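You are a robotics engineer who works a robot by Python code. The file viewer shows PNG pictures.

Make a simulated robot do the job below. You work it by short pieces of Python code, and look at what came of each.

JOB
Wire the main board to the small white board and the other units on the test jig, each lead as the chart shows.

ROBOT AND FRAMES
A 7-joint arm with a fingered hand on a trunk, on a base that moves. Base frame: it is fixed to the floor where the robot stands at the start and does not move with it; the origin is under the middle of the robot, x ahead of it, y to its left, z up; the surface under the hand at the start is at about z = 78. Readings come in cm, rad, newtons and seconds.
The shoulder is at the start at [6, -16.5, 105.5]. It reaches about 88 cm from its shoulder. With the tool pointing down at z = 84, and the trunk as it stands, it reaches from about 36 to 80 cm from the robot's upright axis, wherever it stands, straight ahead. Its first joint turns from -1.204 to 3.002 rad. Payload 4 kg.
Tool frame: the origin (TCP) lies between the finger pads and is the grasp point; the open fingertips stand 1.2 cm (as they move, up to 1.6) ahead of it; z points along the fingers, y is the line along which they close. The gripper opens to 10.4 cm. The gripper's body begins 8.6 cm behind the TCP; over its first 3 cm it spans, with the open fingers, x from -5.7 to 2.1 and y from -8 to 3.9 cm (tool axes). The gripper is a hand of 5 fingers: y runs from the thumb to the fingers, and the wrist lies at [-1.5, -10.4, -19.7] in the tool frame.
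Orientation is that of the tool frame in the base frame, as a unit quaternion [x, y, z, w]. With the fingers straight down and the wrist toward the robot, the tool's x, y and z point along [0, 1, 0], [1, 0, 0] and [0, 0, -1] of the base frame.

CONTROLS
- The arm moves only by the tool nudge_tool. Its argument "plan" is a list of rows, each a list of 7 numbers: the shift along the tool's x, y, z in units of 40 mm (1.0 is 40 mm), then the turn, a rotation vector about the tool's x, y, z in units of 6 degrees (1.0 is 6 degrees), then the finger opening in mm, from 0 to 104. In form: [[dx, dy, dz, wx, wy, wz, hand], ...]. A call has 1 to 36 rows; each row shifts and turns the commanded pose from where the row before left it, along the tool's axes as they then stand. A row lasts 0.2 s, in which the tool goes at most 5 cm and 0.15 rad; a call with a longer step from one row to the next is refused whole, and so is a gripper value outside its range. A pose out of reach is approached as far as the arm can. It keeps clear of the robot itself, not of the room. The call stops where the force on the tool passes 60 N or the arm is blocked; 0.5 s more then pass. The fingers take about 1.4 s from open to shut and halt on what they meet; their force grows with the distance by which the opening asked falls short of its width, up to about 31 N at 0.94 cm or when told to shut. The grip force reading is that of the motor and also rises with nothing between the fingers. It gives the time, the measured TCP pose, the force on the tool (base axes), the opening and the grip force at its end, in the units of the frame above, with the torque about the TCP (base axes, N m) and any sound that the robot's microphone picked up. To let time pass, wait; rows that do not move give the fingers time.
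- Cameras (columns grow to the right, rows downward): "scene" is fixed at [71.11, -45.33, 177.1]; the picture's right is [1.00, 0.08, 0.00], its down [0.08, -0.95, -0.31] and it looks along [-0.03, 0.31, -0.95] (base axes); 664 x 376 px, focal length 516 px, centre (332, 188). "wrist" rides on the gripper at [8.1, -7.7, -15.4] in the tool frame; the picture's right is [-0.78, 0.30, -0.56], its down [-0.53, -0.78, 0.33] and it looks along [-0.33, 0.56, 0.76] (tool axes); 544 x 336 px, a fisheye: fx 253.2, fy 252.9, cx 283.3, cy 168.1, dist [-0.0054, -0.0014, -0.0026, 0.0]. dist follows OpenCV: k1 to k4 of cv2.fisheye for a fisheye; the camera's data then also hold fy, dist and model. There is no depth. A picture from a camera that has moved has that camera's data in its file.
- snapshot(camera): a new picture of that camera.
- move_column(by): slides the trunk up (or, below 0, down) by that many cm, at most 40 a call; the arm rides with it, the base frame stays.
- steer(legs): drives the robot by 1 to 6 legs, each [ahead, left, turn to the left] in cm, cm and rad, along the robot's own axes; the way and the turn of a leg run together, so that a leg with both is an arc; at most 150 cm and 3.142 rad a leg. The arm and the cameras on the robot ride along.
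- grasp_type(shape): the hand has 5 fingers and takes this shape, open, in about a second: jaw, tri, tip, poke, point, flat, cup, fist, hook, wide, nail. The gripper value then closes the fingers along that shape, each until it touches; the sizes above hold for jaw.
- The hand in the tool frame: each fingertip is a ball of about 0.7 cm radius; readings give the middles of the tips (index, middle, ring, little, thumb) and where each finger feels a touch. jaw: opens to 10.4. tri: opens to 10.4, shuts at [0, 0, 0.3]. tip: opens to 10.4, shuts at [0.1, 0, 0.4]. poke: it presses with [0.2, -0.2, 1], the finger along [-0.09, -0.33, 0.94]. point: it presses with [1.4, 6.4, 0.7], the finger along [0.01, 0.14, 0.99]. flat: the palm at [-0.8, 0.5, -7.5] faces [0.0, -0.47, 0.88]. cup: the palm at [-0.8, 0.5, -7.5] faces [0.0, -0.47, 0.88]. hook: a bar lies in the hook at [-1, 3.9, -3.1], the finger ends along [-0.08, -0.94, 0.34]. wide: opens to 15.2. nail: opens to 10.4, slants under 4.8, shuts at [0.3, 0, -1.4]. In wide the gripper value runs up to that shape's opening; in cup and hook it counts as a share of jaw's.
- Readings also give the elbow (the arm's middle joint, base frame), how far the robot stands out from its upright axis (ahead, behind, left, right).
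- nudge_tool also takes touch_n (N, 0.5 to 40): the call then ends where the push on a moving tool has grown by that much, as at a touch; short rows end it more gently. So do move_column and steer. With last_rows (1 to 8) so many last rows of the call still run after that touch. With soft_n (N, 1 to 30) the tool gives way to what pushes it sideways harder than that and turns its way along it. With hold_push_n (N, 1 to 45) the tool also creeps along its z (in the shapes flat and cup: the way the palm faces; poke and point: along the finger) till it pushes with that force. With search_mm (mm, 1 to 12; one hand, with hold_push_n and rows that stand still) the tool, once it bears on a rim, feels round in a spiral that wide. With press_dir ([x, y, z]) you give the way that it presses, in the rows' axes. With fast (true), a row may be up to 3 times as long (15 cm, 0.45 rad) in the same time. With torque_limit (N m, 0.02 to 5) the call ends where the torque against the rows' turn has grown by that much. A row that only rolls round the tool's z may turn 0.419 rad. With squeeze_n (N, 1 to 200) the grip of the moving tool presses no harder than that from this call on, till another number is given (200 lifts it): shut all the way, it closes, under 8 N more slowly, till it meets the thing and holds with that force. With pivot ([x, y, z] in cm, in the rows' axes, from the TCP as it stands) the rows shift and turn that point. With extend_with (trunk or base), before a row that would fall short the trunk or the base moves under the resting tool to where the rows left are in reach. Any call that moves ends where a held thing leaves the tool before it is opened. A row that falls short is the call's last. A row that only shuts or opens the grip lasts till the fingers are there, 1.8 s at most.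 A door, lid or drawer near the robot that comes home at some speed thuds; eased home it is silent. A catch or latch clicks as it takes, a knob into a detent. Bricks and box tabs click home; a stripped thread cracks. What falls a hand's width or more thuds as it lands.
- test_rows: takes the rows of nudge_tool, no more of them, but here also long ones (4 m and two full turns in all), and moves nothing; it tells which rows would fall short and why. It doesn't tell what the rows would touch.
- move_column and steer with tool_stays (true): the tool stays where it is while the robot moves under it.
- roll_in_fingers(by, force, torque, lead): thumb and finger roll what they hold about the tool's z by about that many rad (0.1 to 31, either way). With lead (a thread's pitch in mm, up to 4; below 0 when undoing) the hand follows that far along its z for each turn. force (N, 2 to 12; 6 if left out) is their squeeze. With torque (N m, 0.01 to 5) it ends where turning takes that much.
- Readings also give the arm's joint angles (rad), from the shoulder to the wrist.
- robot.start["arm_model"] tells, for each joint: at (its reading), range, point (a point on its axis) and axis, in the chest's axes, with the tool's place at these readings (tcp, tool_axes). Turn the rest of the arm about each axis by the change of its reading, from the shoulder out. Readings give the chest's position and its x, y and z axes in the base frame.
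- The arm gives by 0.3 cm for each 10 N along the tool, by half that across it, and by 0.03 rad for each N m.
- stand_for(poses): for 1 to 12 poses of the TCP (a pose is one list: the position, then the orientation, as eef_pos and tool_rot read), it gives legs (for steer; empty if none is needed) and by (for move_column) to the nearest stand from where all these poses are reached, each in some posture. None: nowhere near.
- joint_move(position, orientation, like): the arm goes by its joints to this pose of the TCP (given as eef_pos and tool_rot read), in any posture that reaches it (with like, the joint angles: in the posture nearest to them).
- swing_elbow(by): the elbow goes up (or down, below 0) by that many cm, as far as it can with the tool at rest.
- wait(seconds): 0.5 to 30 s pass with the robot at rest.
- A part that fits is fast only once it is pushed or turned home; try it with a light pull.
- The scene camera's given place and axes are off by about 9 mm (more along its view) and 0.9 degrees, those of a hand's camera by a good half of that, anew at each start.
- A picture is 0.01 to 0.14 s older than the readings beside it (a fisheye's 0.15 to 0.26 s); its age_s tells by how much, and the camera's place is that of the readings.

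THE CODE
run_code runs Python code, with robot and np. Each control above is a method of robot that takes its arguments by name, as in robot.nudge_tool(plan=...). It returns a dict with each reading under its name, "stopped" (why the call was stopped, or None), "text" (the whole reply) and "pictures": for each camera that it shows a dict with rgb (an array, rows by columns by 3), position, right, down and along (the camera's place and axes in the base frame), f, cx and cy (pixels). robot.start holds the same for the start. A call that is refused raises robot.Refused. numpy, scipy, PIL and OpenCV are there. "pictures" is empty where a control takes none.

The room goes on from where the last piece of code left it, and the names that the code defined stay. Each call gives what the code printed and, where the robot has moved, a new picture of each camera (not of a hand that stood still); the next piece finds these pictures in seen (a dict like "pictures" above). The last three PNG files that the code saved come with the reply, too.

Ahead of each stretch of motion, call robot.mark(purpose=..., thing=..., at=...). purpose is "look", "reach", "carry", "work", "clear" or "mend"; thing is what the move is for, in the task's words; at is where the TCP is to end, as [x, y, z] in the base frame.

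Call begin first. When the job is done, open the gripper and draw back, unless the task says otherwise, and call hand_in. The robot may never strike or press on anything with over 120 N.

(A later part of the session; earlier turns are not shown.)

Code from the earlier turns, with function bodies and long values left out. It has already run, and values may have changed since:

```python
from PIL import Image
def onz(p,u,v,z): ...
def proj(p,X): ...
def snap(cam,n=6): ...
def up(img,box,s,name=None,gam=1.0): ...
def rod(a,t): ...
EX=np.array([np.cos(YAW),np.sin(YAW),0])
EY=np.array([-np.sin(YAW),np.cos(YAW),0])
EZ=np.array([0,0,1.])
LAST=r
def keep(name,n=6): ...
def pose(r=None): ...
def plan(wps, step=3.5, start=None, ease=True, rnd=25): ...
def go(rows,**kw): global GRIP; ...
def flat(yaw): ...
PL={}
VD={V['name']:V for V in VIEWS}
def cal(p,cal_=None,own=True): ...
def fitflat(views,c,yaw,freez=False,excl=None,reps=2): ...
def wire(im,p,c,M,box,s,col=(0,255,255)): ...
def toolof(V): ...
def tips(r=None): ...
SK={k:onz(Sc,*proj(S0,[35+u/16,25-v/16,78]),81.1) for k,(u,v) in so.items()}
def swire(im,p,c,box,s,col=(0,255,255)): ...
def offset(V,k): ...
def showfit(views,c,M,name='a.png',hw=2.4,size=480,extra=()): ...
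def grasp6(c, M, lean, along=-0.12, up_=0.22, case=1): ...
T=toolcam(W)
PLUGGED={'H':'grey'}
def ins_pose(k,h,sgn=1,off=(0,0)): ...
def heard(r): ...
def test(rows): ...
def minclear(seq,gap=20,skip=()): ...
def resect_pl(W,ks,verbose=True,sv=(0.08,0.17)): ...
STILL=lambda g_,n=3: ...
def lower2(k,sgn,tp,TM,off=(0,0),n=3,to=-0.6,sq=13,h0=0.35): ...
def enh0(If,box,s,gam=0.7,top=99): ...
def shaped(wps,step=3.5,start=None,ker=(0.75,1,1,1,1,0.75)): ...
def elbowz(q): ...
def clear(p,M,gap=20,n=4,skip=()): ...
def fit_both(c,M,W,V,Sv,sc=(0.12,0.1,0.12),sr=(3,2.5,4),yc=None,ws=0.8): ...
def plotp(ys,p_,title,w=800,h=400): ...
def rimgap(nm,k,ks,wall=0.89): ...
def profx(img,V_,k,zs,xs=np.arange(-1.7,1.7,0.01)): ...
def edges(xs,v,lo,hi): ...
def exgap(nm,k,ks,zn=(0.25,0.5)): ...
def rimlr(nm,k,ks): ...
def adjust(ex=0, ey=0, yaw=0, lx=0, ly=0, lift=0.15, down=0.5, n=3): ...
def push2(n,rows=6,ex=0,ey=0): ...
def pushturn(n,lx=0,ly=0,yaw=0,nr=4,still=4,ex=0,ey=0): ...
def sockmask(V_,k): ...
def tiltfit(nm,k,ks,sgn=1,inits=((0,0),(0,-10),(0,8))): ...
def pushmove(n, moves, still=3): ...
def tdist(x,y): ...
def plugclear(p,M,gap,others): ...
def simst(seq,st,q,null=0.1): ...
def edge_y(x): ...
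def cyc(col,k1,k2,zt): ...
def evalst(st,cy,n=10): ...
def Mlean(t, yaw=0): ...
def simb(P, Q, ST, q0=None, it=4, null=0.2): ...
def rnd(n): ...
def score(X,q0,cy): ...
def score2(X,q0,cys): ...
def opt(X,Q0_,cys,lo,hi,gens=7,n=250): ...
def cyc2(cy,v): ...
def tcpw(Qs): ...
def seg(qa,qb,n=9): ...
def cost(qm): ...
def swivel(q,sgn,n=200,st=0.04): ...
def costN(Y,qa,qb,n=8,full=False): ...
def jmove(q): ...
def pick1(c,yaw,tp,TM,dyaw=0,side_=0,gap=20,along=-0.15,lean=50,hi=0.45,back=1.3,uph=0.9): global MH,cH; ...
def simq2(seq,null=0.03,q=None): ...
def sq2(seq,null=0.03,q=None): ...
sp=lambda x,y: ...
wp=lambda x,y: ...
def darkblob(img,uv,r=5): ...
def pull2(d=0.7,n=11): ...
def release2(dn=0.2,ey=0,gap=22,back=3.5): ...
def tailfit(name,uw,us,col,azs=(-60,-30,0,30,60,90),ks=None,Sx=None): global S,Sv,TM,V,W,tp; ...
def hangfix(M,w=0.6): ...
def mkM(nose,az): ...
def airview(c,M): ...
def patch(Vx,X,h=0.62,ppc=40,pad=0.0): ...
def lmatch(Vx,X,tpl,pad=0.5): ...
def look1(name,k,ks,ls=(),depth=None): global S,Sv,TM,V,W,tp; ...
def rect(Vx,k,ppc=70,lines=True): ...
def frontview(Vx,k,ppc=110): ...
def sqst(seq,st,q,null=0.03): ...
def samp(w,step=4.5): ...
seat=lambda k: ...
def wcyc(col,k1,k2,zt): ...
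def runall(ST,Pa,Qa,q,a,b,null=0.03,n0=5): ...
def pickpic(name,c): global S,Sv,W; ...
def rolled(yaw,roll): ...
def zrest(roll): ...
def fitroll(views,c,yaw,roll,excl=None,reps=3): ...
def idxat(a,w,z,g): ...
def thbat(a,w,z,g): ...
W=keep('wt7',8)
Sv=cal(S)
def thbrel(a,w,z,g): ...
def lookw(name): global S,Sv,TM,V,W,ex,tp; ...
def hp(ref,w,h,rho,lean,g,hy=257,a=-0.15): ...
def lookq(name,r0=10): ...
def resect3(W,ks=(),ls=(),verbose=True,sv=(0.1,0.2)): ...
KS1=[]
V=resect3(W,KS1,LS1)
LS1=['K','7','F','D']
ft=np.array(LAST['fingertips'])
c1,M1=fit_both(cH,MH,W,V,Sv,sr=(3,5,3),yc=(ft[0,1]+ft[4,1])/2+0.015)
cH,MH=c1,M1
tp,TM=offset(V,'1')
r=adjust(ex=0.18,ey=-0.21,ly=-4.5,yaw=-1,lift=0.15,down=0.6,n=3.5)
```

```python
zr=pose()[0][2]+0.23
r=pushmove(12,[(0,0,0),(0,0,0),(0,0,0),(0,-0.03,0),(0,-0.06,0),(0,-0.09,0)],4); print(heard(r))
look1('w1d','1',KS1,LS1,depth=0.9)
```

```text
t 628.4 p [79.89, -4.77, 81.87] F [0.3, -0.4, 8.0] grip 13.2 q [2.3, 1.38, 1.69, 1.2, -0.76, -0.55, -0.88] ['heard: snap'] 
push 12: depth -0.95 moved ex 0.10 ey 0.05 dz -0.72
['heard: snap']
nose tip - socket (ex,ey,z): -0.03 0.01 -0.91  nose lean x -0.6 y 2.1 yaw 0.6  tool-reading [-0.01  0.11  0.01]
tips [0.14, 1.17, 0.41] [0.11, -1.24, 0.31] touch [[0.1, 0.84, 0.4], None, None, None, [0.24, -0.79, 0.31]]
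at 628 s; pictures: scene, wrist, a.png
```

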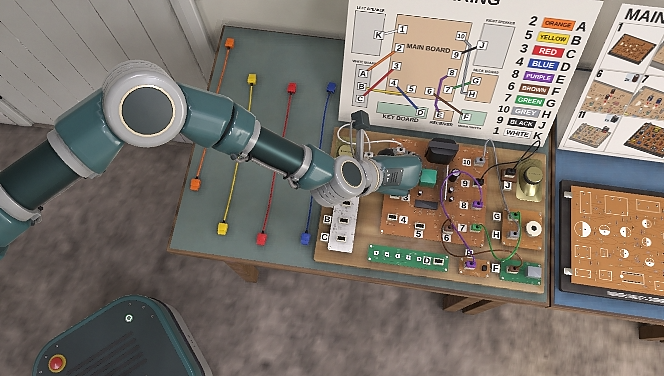

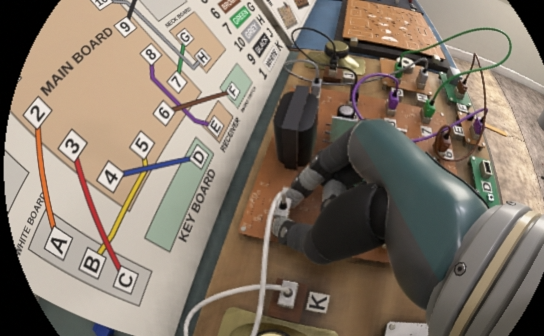

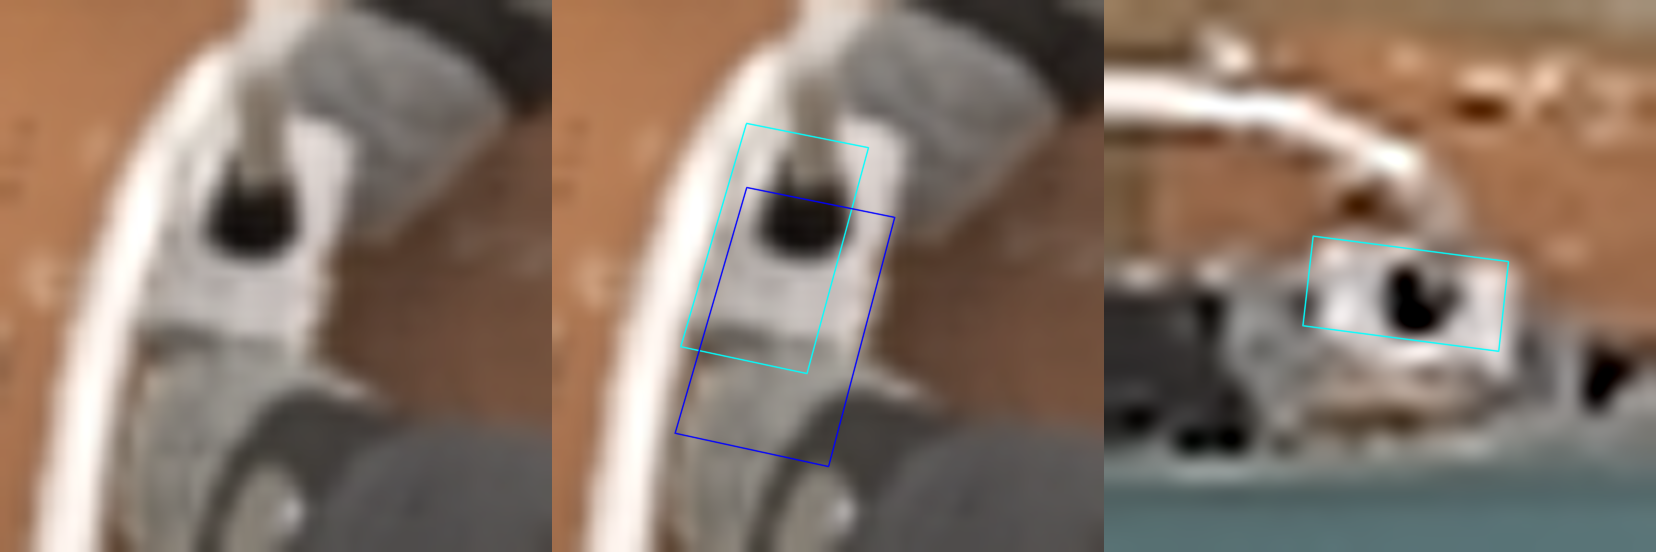

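```python
r=pushmove(12,[(0,0.03,0)],3); print(heard(r))
r=pull2(0.95,15); tips()
look1('w1e','1',KS1,LS1,depth=0.9)
```

```text
t 629.6 p [79.8, -4.65, 81.79] F [-0.1, -0.8, 12.8] grip 12.7 q [2.3, 1.39, 1.7, 1.19, -0.76, -0.54, -0.89]  
push 12: depth -1.03 moved ex -0.10 ey 0.11 dz -0.08
[]
t 632.0 p [79.82, -4.55, 82.14] F [-1.0, 0.9, -4.8] grip 13.3 q [2.3, 1.37, 1.68, 1.22, -0.76, -0.55, -0.87]  
rose 0.35 ['mean force: [0.3, 1.02, -4.14]']
tips [0.14, 1.17, 0.41] [-0.21, -1.3, 0.28] touch [[0.03, 0.86, 0.38], None, None, None, [-0.07, -0.81, 0.36]]
nose tip - socket (ex,ey,z): -0.01 0.10 -0.74  nose lean x -0.6 y 2.0 yaw 0.6  tool-reading [ 0.09 -0.02 -0.09]
tips [0.14, 1.17, 0.41] [-0.21, -1.3, 0.28] touch [[0.03, 0.86, 0.38], None, None, None, [-0.07, -0.81, 0.36]]
at 632 s; pictures: scene, wrist, a.png
```

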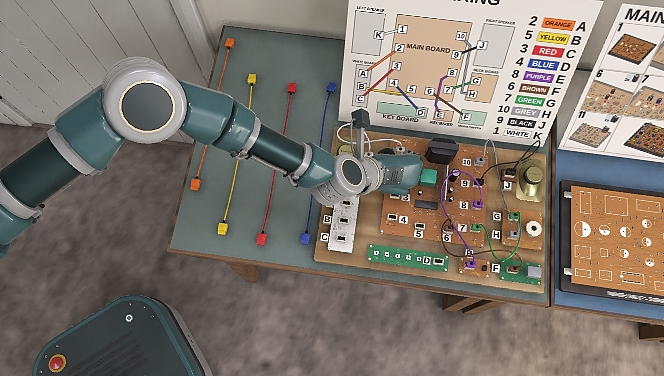

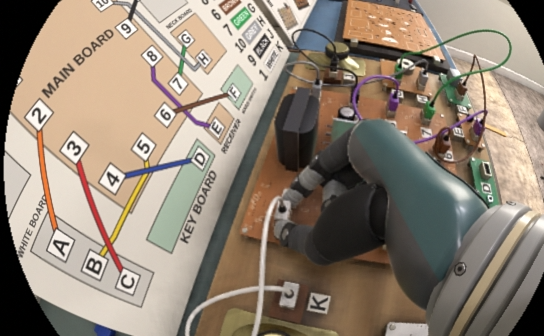

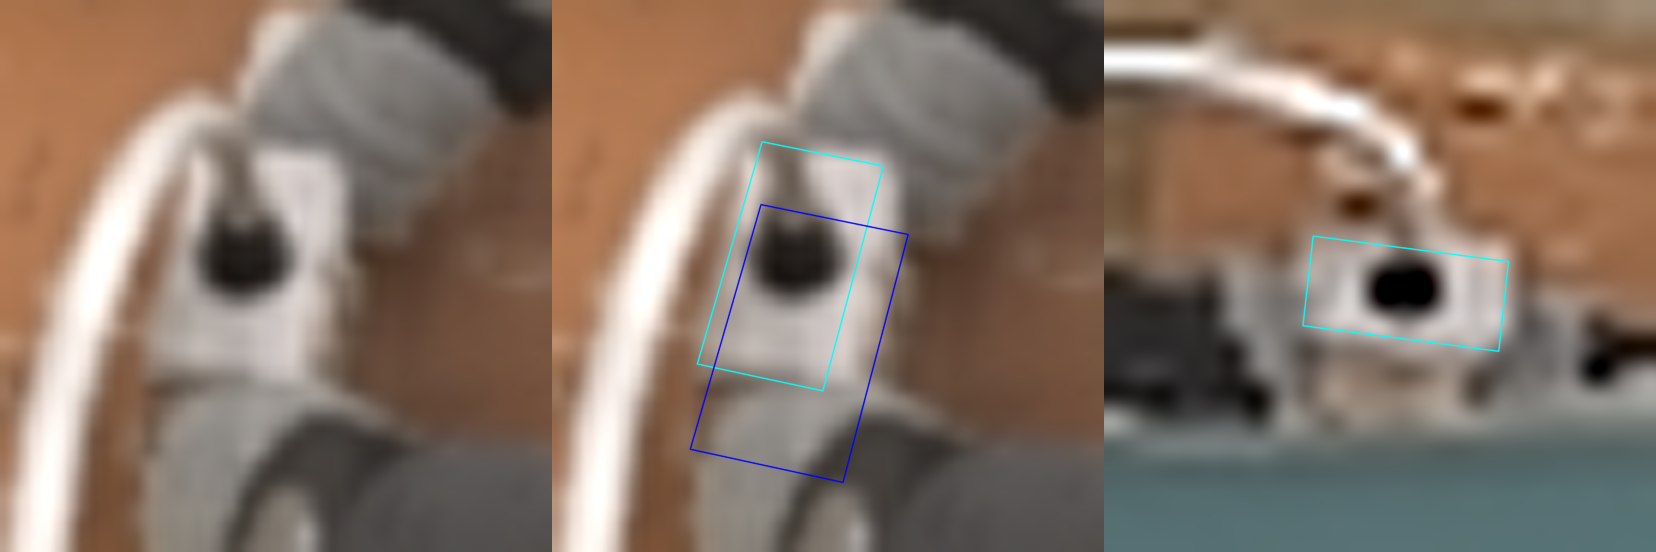

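```python
PLUGGED['1']='white'
for k in('orange_n','yellow_n','red_n','blue_n','orange_f','yellow_f','red_f','blue_f'):
    c,yaw,e=fitflat([Sv],PL[k]['c'],PL[k]['yaw'],reps=3); print(k,c,round(np.degrees(yaw),1),round(e,1),np.round(c-PL[k]['c'],2))
    if e<13: PL[k]=dict(c=c,yaw=yaw)
c=PL['orange_n']['c']; yaw=PL['orange_n']['yaw']
ph,Mh=grasp6(c,flat(yaw),50,-3.2,4.5,1)
rows0,st,wb=release2(0.15,0,21,3.0)
wps=wb+[((75,-14,90),Mlean(0.92),21),((62,-17,92),Mlean(0.6),21),((48,-12,89),Mlean(0.15),21),(ph,Mh,21)]
rows1,seq=shaped(wps,step=4.0,start=st)
print(len(rows1),minclear(seq[2:],21,skip=('P1','b1','S1'))); _=sq2(seq); print(test(rows0+rows1),ph)
```

```text
orange_n [ 39.84 -13.09  78.57] -92.1 10.6 [-0.01  0.01  0.  ]
yellow_n [ 46.65 -21.6   78.57] -93.0 15.0 [-0.01 -0.01  0.  ]
red_n [ 54.46 -23.08  78.57] -93.9 8.1 [-0. -0.  0.]
blue_n [ 62.87 -22.29  78.57] -93.2 8.7 [-0.02  0.02  0.  ]
orange_f [41.76 19.28 78.57] 86.7 8.7 [0.01 0.01 0.  ]
yellow_f [47.91 10.76 78.57] 92.5 13.6 [0. 0. 0.]
red_f [56.6   9.38 78.57] 85.8 8.3 [-0.05 -0.14  0.  ]
blue_f [64.91 10.18 78.57] 78.7 8.5 [0.01 0.   0.  ]
21 (2.27, 'PK', 'thbtip', 0)
n 21 min 0.48 at 20 [ 1.27  0.08  1.8   1.62 -2.32 -1.25  0.49] end 0.48 [ 1.27  0.08  1.8   1.62 -2.32 -1.25  0.49] err 0.00 min|q6| 0.40 elbow z 104
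True [40.   -9.61 83.35]
at 632 s; pictures: scene, wrist
```

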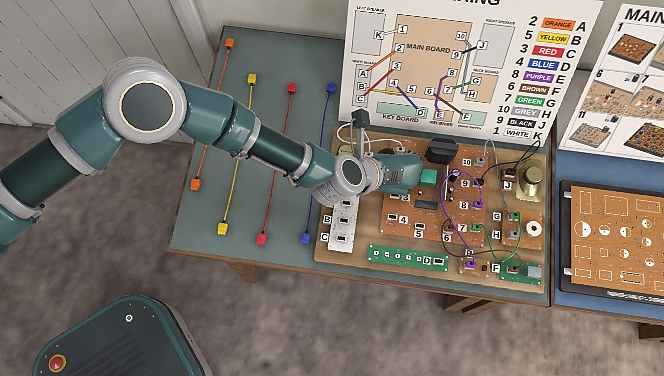

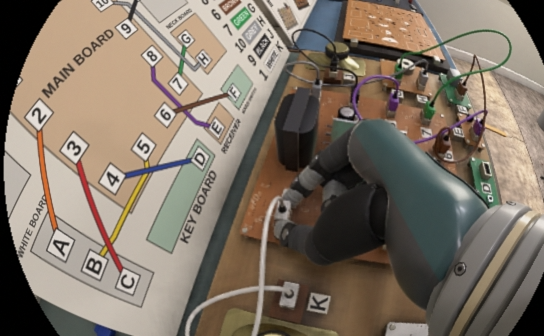

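```python
print(elbowz(_[-1][0]),onz(Sv,90,133,0))
robot.mark(purpose='clear',thing='white plug in socket 1',at=[78,-8,85.5])
r=go(rows0)
robot.mark(purpose='reach',thing='orange lead, near plug',at=[float(v) for v in ph])
r=go(shaped(wps,step=4.0)[0])
W=keep('o0',8); S=snap('scene',8); Sv=cal(S); V=resect_pl(W,['orange_n','yellow_n','red_n']); tp,TM=toolof(V); print(tp-pose()[0])
showfit([V,Sv],c,flat(yaw),size=600)
```

```text
[  3.07 -11.08 103.64] [-27.68  28.38   0.  ]
t 633.9 p [79.9, -4.73, 82.15] F [-0.1, 0.5, 0.1] grip 0.0 q [2.3, 1.37, 1.68, 1.21, -0.77, -0.55, -0.87]  
t 639.2 p [40.01, -9.57, 83.49] F [-0.2, 0.3, 0.0] grip 0.1 q [1.33, 0.11, 1.86, 1.63, -2.39, -1.19, 0.54]  
resect  orange_n(2.1,-0.7|12) yellow_n(0.5,0.5|11) red_n(0.2,-0.2|17) 
  x [-0.09  0.03 -0.05  0.01  0.    0.04] res [1.1 0.7 0.4]
[-0.07  0.04 -0.07]
at 639 s; pictures: scene, wrist, a.png
```

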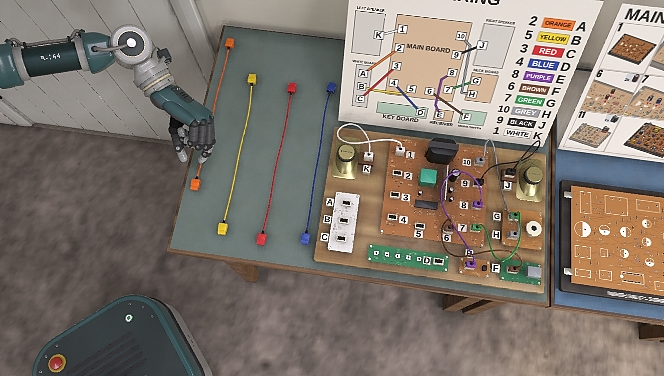

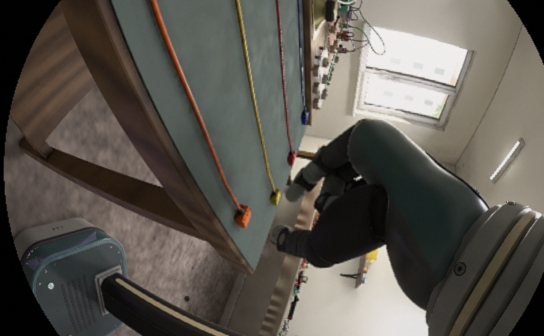

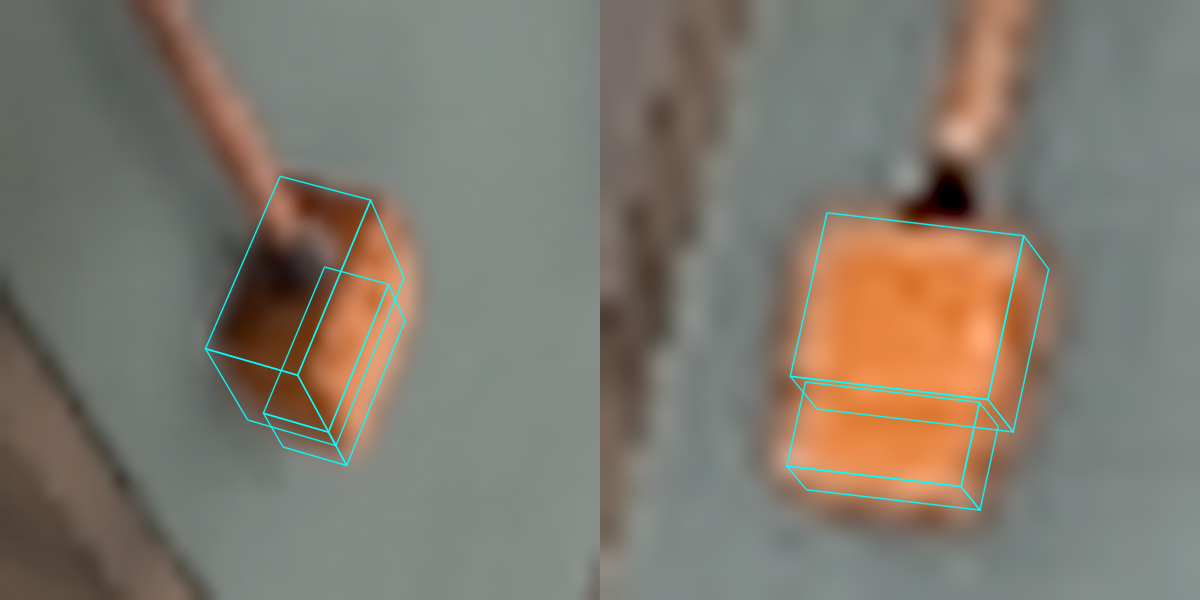

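```python
loc=pick1(c,yaw,tp,TM,gap=21,along=-0.18); LASTM=flat(yaw); pickpic('o1',c); tips()
```

```text
t 640.5 p [39.95, -11.39, 80.13] F [0.7, 0.5, -0.2] grip 0.0 q [1.29, 0.1, 1.93, 1.64, -2.35, -1.14, 0.56]  
t 642.7 p [40.0, -12.62, 79.07] F [-0.3, -0.2, -0.2] grip 0.1 q [1.26, 0.08, 1.95, 1.67, -2.33, -1.11, 0.56]  STOP stopped in row 9: the force on the tool changed by as much a
tips mid in plug frame [-0.23  0.04  0.15] touch [None, None, None, None, [0.34, -2.25, 1.17]]
tips [-0.03, 1.8, 0.47] [-0.11, -1.85, 0.33] touch [None, None, None, None, [0.34, -2.25, 1.17]]
at 643 s; pictures: scene, wrist, a.png
```

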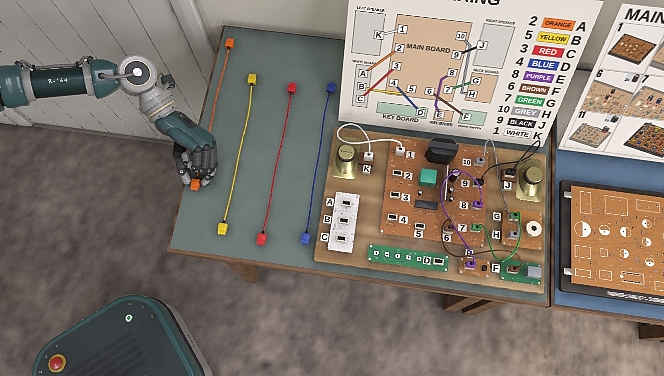

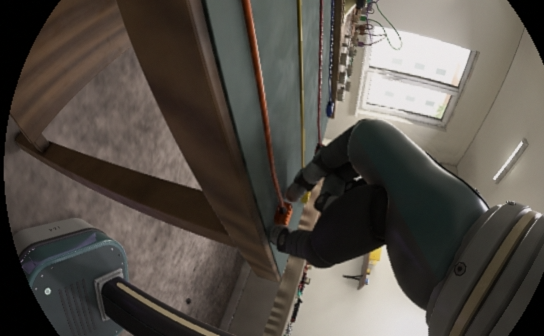

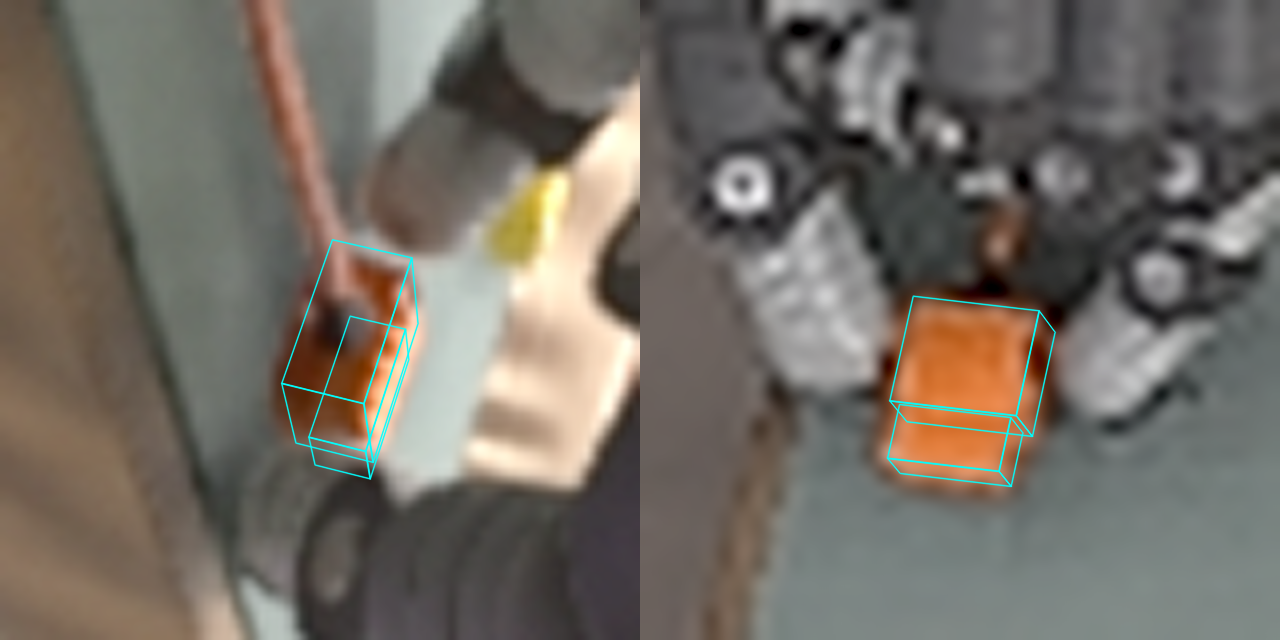

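```python
r=go([[0]*7]+STILL(0,1),squeeze_n=12.5); tips(); print(LAST['finger_gap'])
def carry_wps(k,dx=3,xc=58):
    p0,M0=pose(); ph,Mh=ins_pose(k,1.0,1); xt=ph[0]; yt=edge_y(xt)-2
    w1=[(p0+[0.1,0.6,2.5],M0,0),(p0+[1,9,17],Mlean(0.12),0),((p0[0]+3,p0[1]+15,110.8),Mlean(0.25,5),0)]
    w2=[((max(p0[0]+6,xc),-36,110.8),Mlean(0.3,-5),0),((xt,yt-6,100),Mlean(0.55,-5),0),((xt+dx,yt-3,92),Mlean(0.8),0)]
    w3=[(ph+[dx*0.66,-3,3],Mh,0),(ph,Mh,0)]
    return w1,w2,w3
w1,w2,w3=carry_wps('A')
rows,seq=shaped(w1+w2+w3,step=3.2); print(len(rows),minclear(seq[3:],10)); _=sq2(seq); print(test(rows),clear(*ins_pose('A',-0.9,1),10,4,('SA',)))
pickpic('o2',c)
```

```text
t 643.8 p [39.99, -12.62, 79.08] F [-0.6, 0.2, 1.4] grip 5.4 q [1.26, 0.08, 1.95, 1.67, -2.33, -1.11, 0.56]  
tips [0.07, 1.36, 0.33] [0.02, -1.37, 0.33] touch [[0.14, 0.92, 0.47], None, None, None, [-0.03, -0.7, 0.31]]
1.11
45 (1.7, 'SA', 'nail', 41)
n 45 min 0.27 at 35 [ 2.7   1.27  0.8   1.86 -0.95 -1.13 -1.11] end 0.38 [ 2.58  1.25  1.4   1.8  -0.54 -1.   -1.29] err 0.00 min|q6| 0.78 elbow z 103
True [(0.51, 'whiteb', 'nail'), (1.07, 'SC', 'litK'), (1.79, 'SB', 'rng'), (2.48, 'jig', 'litK')]
at 644 s; pictures: scene, wrist, a.png
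```

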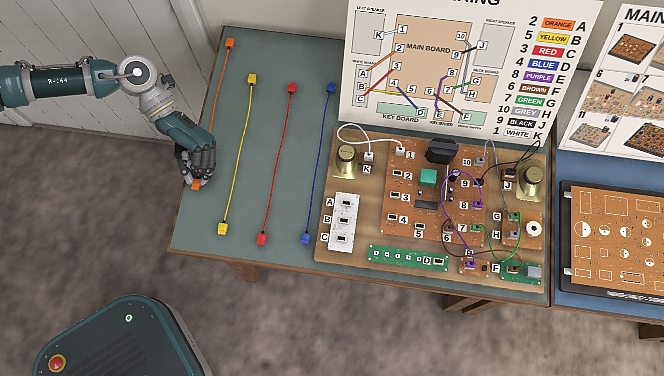

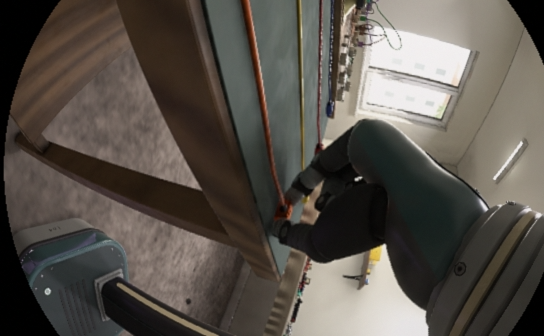

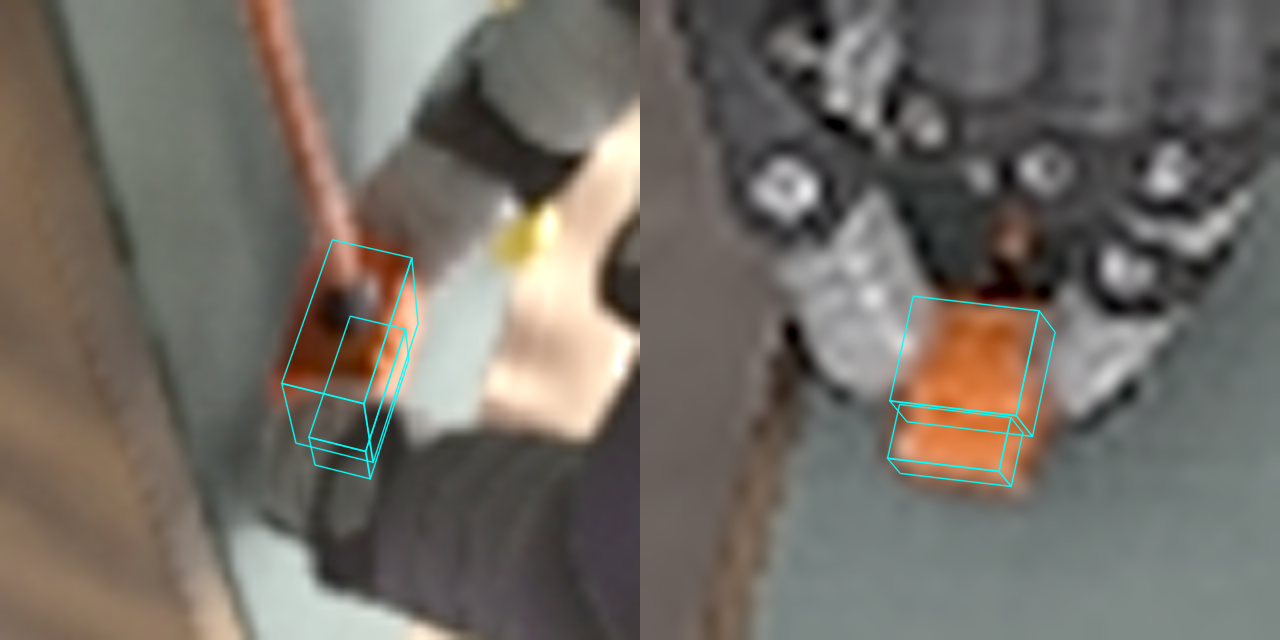

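```python
robot.mark(purpose='carry',thing='orange lead to socket A',at=[float(v) for v in w3[-1][0]])
rows,seq=shaped(w1+w2[:2],step=3.2); print(len(rows),test(rows))
r=go(rows); tips()
```

```text
35 True
t 651.9 p [70.39, -37.35, 99.91] F [-0.9, 0.5, -0.7] grip 5.2 q [2.88, 0.88, 0.71, 1.92, -1.51, -0.61, -1.06]  
tips [0.07, 1.36, 0.33] [0.02, -1.37, 0.33] touch [[0.12, 0.85, 0.35], None, None, None, [0.01, -0.74, 0.28]]
at 652 s; pictures: scene, wrist
```

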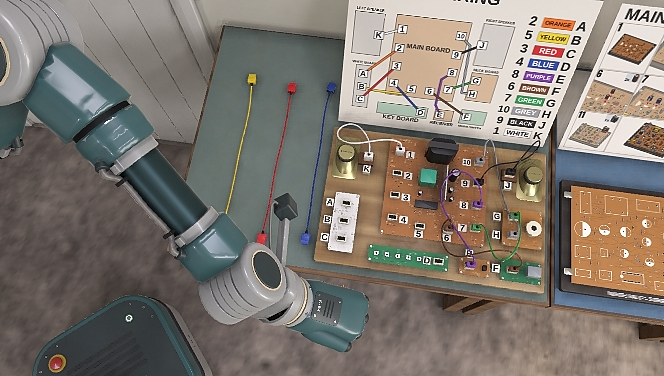

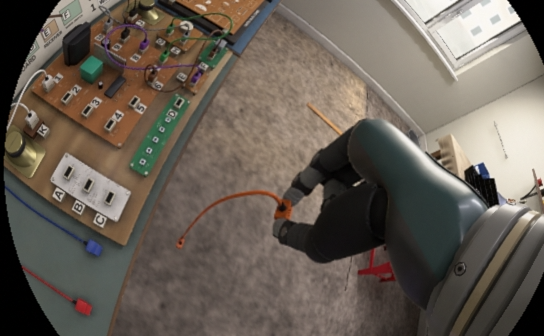

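```python
rows,seq=shaped(w2[2:]+w3,step=3.0); print(len(rows),minclear(seq,10)); _=sq2(seq); print([np.round(x[0],2) for x in _[::3]]); print(test(rows)); print(LAST['elbow'])
```

```text
17 (1.7, 'SA', 'nail', 16)
n 17 min 0.05 at 5 [ 2.92  1.14  0.65  1.88 -1.08 -0.99 -1.19] end 0.34 [ 2.63  1.24  1.36  1.81 -0.54 -1.   -1.31] err 0.00 min|q6| 0.64 elbow z 122
[array([ 2.85,  0.9 ,  0.72,  1.92, -1.49, -0.64, -1.05]), array([ 2.88,  1.02,  0.68,  1.9 , -1.27, -0.82, -1.15]), array([ 2.91,  1.19,  0.67,  1.86, -1.  , -1.05, -1.19]), array([ 2.82,  1.24,  0.9 ,  1.84, -0.81, -1.09, -1.19]), array([ 2.74,  1.23,  1.17,  1.82, -0.65, -1.03, -1.25]), array([ 2.65,  1.23,  1.34,  1.81, -0.55, -1.  , -1.31])]
True
[37.48, -19.53, 134.37]
at 655 s; pictures: scene, wrist
```

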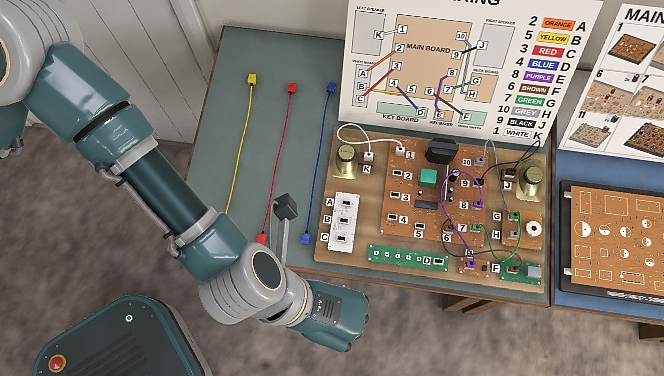

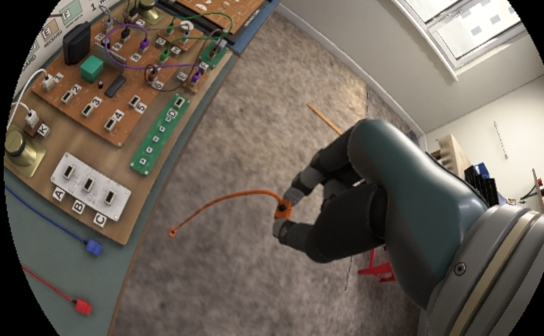

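```python
r=go(rows); tips()
KS1=['A','B','C','2','3','4','5']; LS1=['A','B','C','1','2','3','4','5','K','7','D']
W=keep('oA1',10); VD['oA1']=W; S=snap('scene',10); Sv=cal(S); V=resect3(W,KS1,LS1)
ft=np.array(LAST['fingertips']); c1,M1=fit_both(cH,MH,W,V,Sv,sr=(3,6,3),yc=(ft[0,1]+ft[4,1])/2+0.015); print(c1,M1)
```

```text
t 658.7 p [69.93, -16.2, 83.68] F [-0.1, -0.6, 0.9] grip 4.9 q [2.64, 1.24, 1.35, 1.82, -0.54, -1.0, -1.32]  
tips [0.07, 1.36, 0.33] [0.02, -1.37, 0.33] touch [[0.12, 0.82, 0.47], None, None, None, [-0.02, -0.8, 0.32]]
resect3  A(-0.29) B(-0.32) C(-0.34) 2(-0.91) 3(-0.92) 4(-0.65) 5(-0.91) LA(0.89) LB(0.87) LC(0.85) L1(0.90) L2(0.94) L3(0.89) L4(0.90) L5(0.64) LK(0.90) L7(0.41) LD(0.71) res [0.2 0.2 0.1 0.1 0.1 0.1 0.  0.  0.  0.2 0.1 0.2]
both dx [ 0.1   0.07  0.   -1.63 -5.69  0.82  0.01 -0.    0.  ] e [np.float64(13.8), np.float64(18.2)]
[ 0.1  -0.    0.67] [[-0.71  0.03 -0.7 ]
 [ 0.02  1.    0.03]
 [ 0.7   0.01 -0.71]]
at 659 s; pictures: scene, wrist, a.png
```

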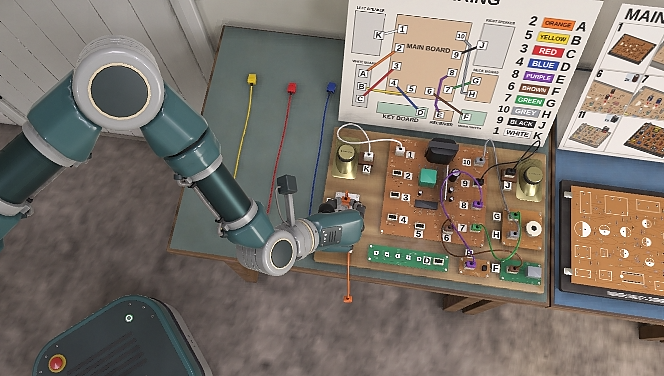

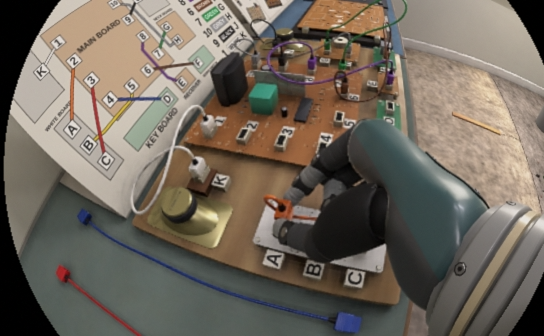

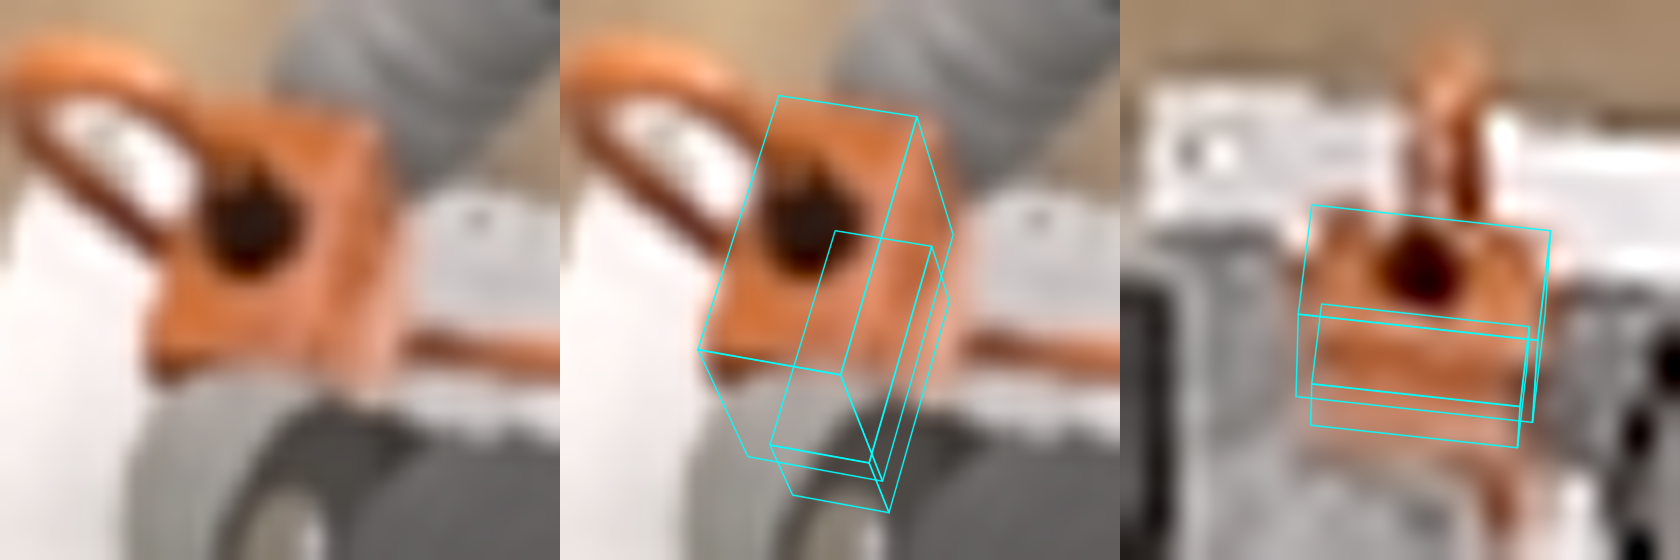

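```python
cH,MH=c1,M1; tp,TM=offset(V,'A'); pc=tp+TM@cH
wb=(255,185,325,235); a=enh0(W['rgb'],wb,14,0.85); u,v=proj(Sv,pc).astype(int); bx=(u-14,v-14,u+14,v+21); b=enh0(S['rgb'],bx,20,0.85); swire(a,V,SK['A'],wb,14,(0,0,255)); swire(b,Sv,SK['A'],bx,20,(0,0,255))
Image.fromarray(np.hstack([a,b])).save('a.png'); print(u,v,bx)
Image.fromarray(up(S['rgb'],(315,185,395,315),8,None,0.9)).save('b.png')
```

```text
nose tip - socket (ex,ey,z): -0.09 -0.33 0.75  nose lean x 0.8 y -6.1 yaw 1.4  tool-reading [0.02 0.05 0.03]
345 199 (np.int64(331), np.int64(185), np.int64(359), np.int64(220))
at 659 s; pictures: a.png, b.png
```

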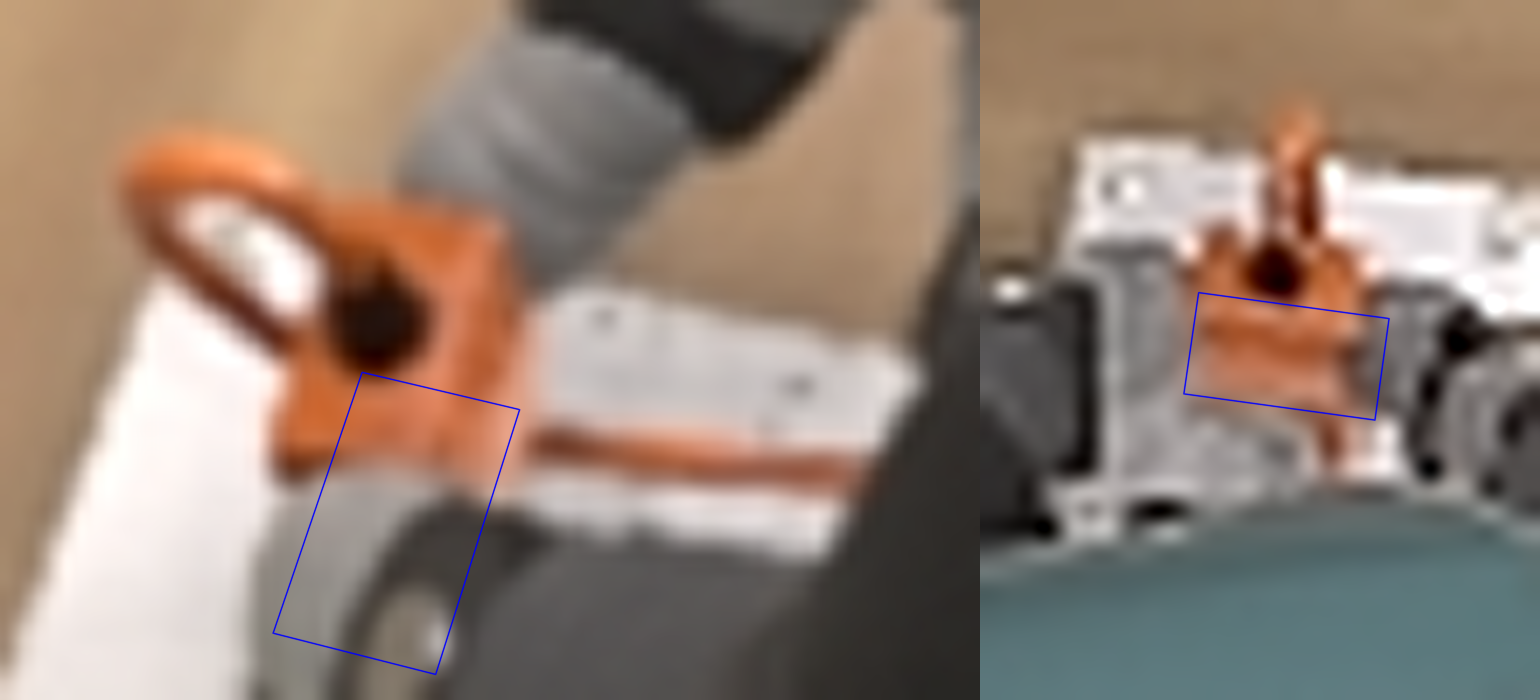

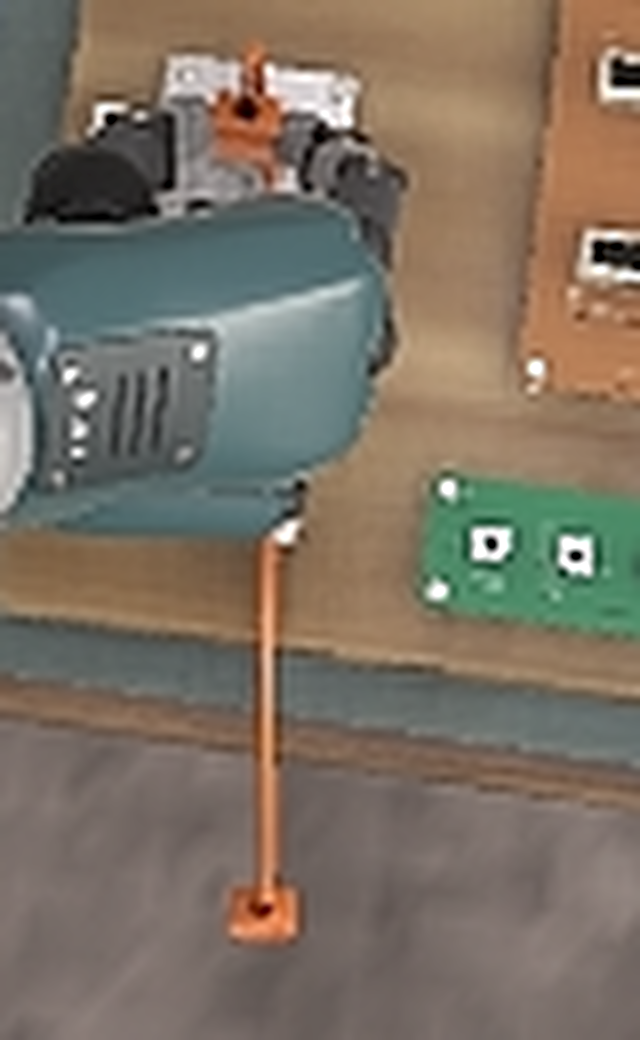

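```python
C0=np.array(Sv['position']); ra=onz(Sv,348.0,207,81)-C0; rb=onz(Sv,347.9,262,80)-C0; nn=np.cross(ra,rb); nn/=np.linalg.norm(nn)
def hit(uw,vw,nn=nn):
    P0=np.array(V['position']); d=onz(V,uw,vw,81)-P0; t=((C0-P0)@nn)/(d@nn); return P0+t*d
for a_,b_ in((545,440),(650,452),(750,468),(850,475),(290,345),(200,280),(140,210)):
    X=hit(255+a_/14-0.5,185+b_/14-0.5); d=X-SK['A']; print(np.round([d@EX,d@EY,d[2]],2))
print(onz(Sv,347.9,275,78.15),onz(Sv,347.9,266,79.3))
```

```text
[ 0.52 -0.81  0.54]
[ 0.6  -1.44  0.53]
[ 0.68 -2.04  0.45]
[ 0.76 -2.63  0.49]
[0.3  0.65 1.48]
[0.23 1.09 2.21]
[0.18 1.33 3.  ]
[ 71.6  -28.83  78.15] [ 71.46 -27.34  79.3 ]
at 659 s; pictures: none, as the robot has not moved
```

```python
robot.mark(purpose='mend',thing='shift the orange cable off socket A',at=[69.5,-16.0,84.0])
def yawed(k,h,ang,off=(0,0)):
    p,M=ins_pose(k,h,1,off); c_=p+M@cH; Q_=rod(EZ,np.radians(ang)); return (c_+Q_@(p-c_),Q_@M,0)
wp=[yawed('A',1.1,-30,(-0.5,0))]
rows,seq=plan(wp,start=(tp,TM,0),step=2.5); print(len(rows),minclear(seq,10)); _=sq2(seq)
r=go(rows,touch_n=4)
W=keep('oA2',8); S=snap('scene',8); Sv=cal(S); V=resect3(W,KS1,LS1); tp,TM=toolof(V); pc=tp+TM@cH
wb=(255,185,325,235); a=enh0(W['rgb'],wb,14,0.85); u,v=proj(Sv,pc).astype(int); bx=(u-14,v-14,u+14,v+21); b=enh0(S['rgb'],bx,20,0.85); wire(a,T,cH,MH,wb,14)
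Image.fromarray(np.hstack([a,b])).save('a.png')
```

```text
9 (1.46, 'SA', 'nail', 0)
n 9 min 0.35 at 0 [ 2.61  1.23  1.39  1.83 -0.51 -0.98 -1.32] end 0.53 [ 2.44  1.1   1.73  1.93  0.16 -0.7  -1.42] err 0.00 min|q6| 0.70 elbow z 122
t 661.8 p [69.48, -16.08, 84.05] F [0.3, 0.1, 0.1] grip 5.9 q [2.58, 1.11, 1.64, 1.94, 0.18, -0.72, -1.51]  
resect3  A(-0.45) B(-0.36) C(-0.17) 2(-0.92) 3(-0.93) 4(-0.94) 5(-0.89) LA(0.83) LB(0.33) LC(0.26) L1(0.81) L2(0.91) L3(0.84) L4(0.88) L5(0.89) LK(0.90) L7(0.38) LD(0.69) res [0.2 0.2 0.1 0.  0.1 0.4 0.1 0.1]
at 662 s; pictures: scene, wrist, a.png
```

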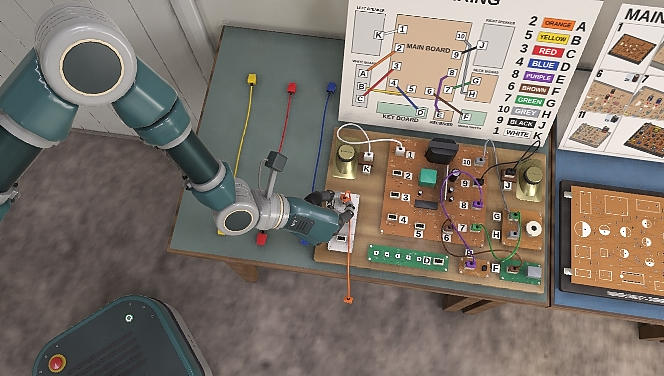

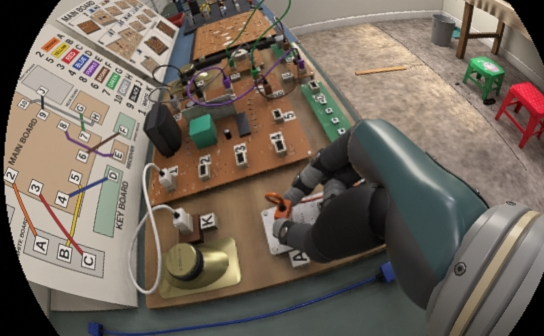

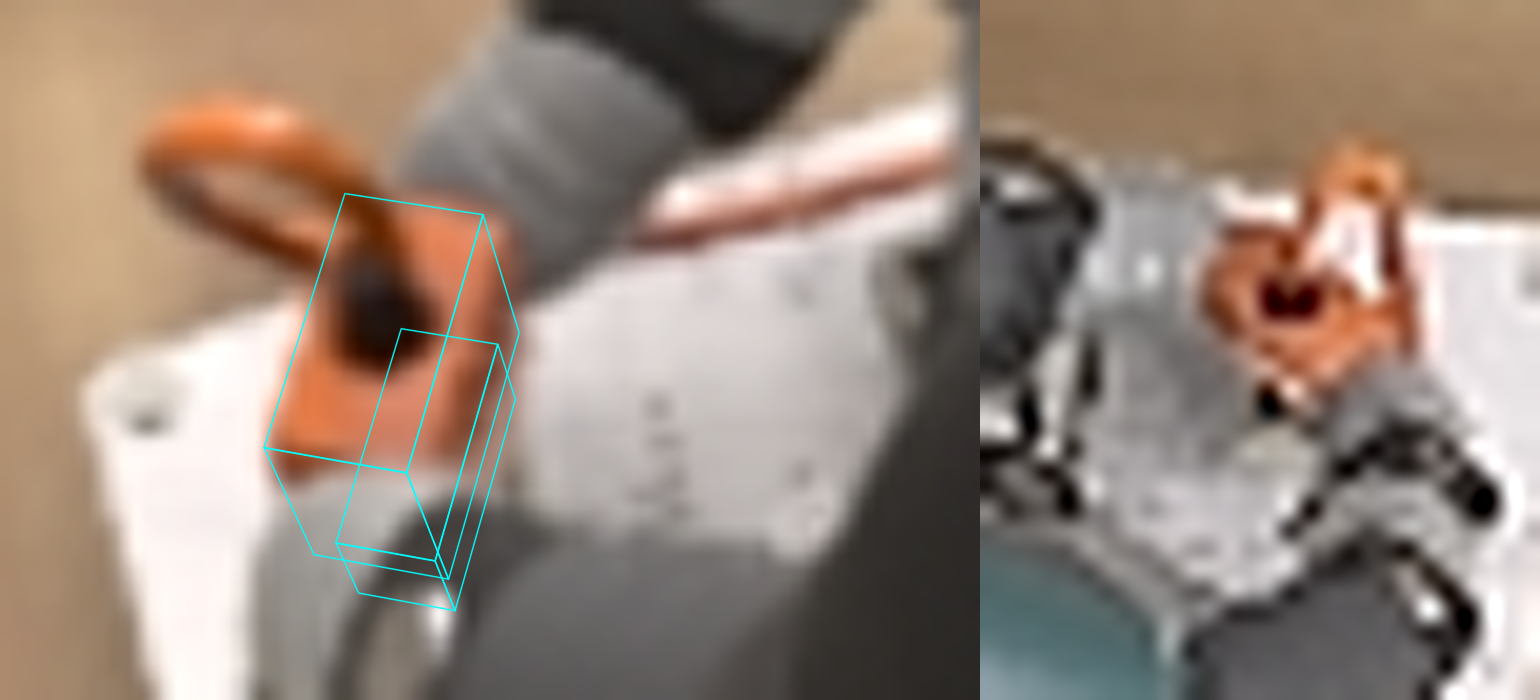

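```python
robot.mark(purpose='carry',thing='orange plug to socket A',at=[float(v) for v in ins_pose('A',0.5,1)[0]])
rows,seq=plan([yawed('A',0.55,0)],start=(tp,TM,0),step=2.5)
r=go(rows,touch_n=4,squeeze_n=13)
W=keep('oA3',8); S=snap('scene',8); Sv=cal(S); V=resect3(W,KS1,LS1); tips()
ft=np.array(LAST['fingertips']); c1,M1=fit_both(cH,MH,W,V,Sv,sr=(3,5,3),yc=(ft[0,1]+ft[4,1])/2+0.015); print(c1,M1); cH,MH=c1,M1; tp,TM=offset(V,'A'); pc=tp+TM@cH
wb=(255,185,325,235); a=enh0(W['rgb'],wb,14,0.85); u,v=proj(Sv,pc).astype(int); bx=(u-14,v-14,u+14,v+21); b=enh0(S['rgb'],bx,20,0.85); swire(a,V,SK['A'],wb,14,(0,0,255)); swire(b,Sv,SK['A'],bx,20,(0,0,255))
Image.fromarray(np.hstack([a,b])).save('b.png')
```

```text
t 663.9 p [70.11, -16.09, 83.39] F [0.0, 0.4, 0.1] grip 6.5 q [2.57, 1.3, 1.41, 1.81, -0.47, -1.11, -1.26]  
resect3  A(-0.39) B(-0.28) C(-0.43) 2(-0.92) 3(-0.93) 4(-0.77) 5(-0.89) LA(0.87) LB(0.78) LC(0.84) L1(0.90) L2(0.94) L3(0.88) L4(0.88) L5(0.91) LK(0.89) L7(0.39) LD(0.82) res [0.  0.2 0.1 0.7 0.2 0.1 0.  0.3 0.3 0.1 0.2]
tips [0.07, 1.36, 0.33] [0.02, -1.37, 0.33] touch [[0.11, 0.84, 0.42], None, None, None, [-0.02, -0.76, 0.27]]
both dx [ 0.05  0.04 -0.07 -0.23  0.24  5.13  0.03  0.    0.02] e [np.float64(14.4), np.float64(24.0)]
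[0.15 0.04 0.6 ] [[-0.71  0.1  -0.7 ]
 [ 0.11  0.99  0.04]
 [ 0.7  -0.05 -0.71]]
nose tip - socket (ex,ey,z): 0.26 -0.12 0.68  nose lean x 5.2 y 0.2 yaw -1.4  tool-reading [ 0.03 -0.05  0.1 ]
at 664 s; pictures: scene, wrist, a.png, b.png
```

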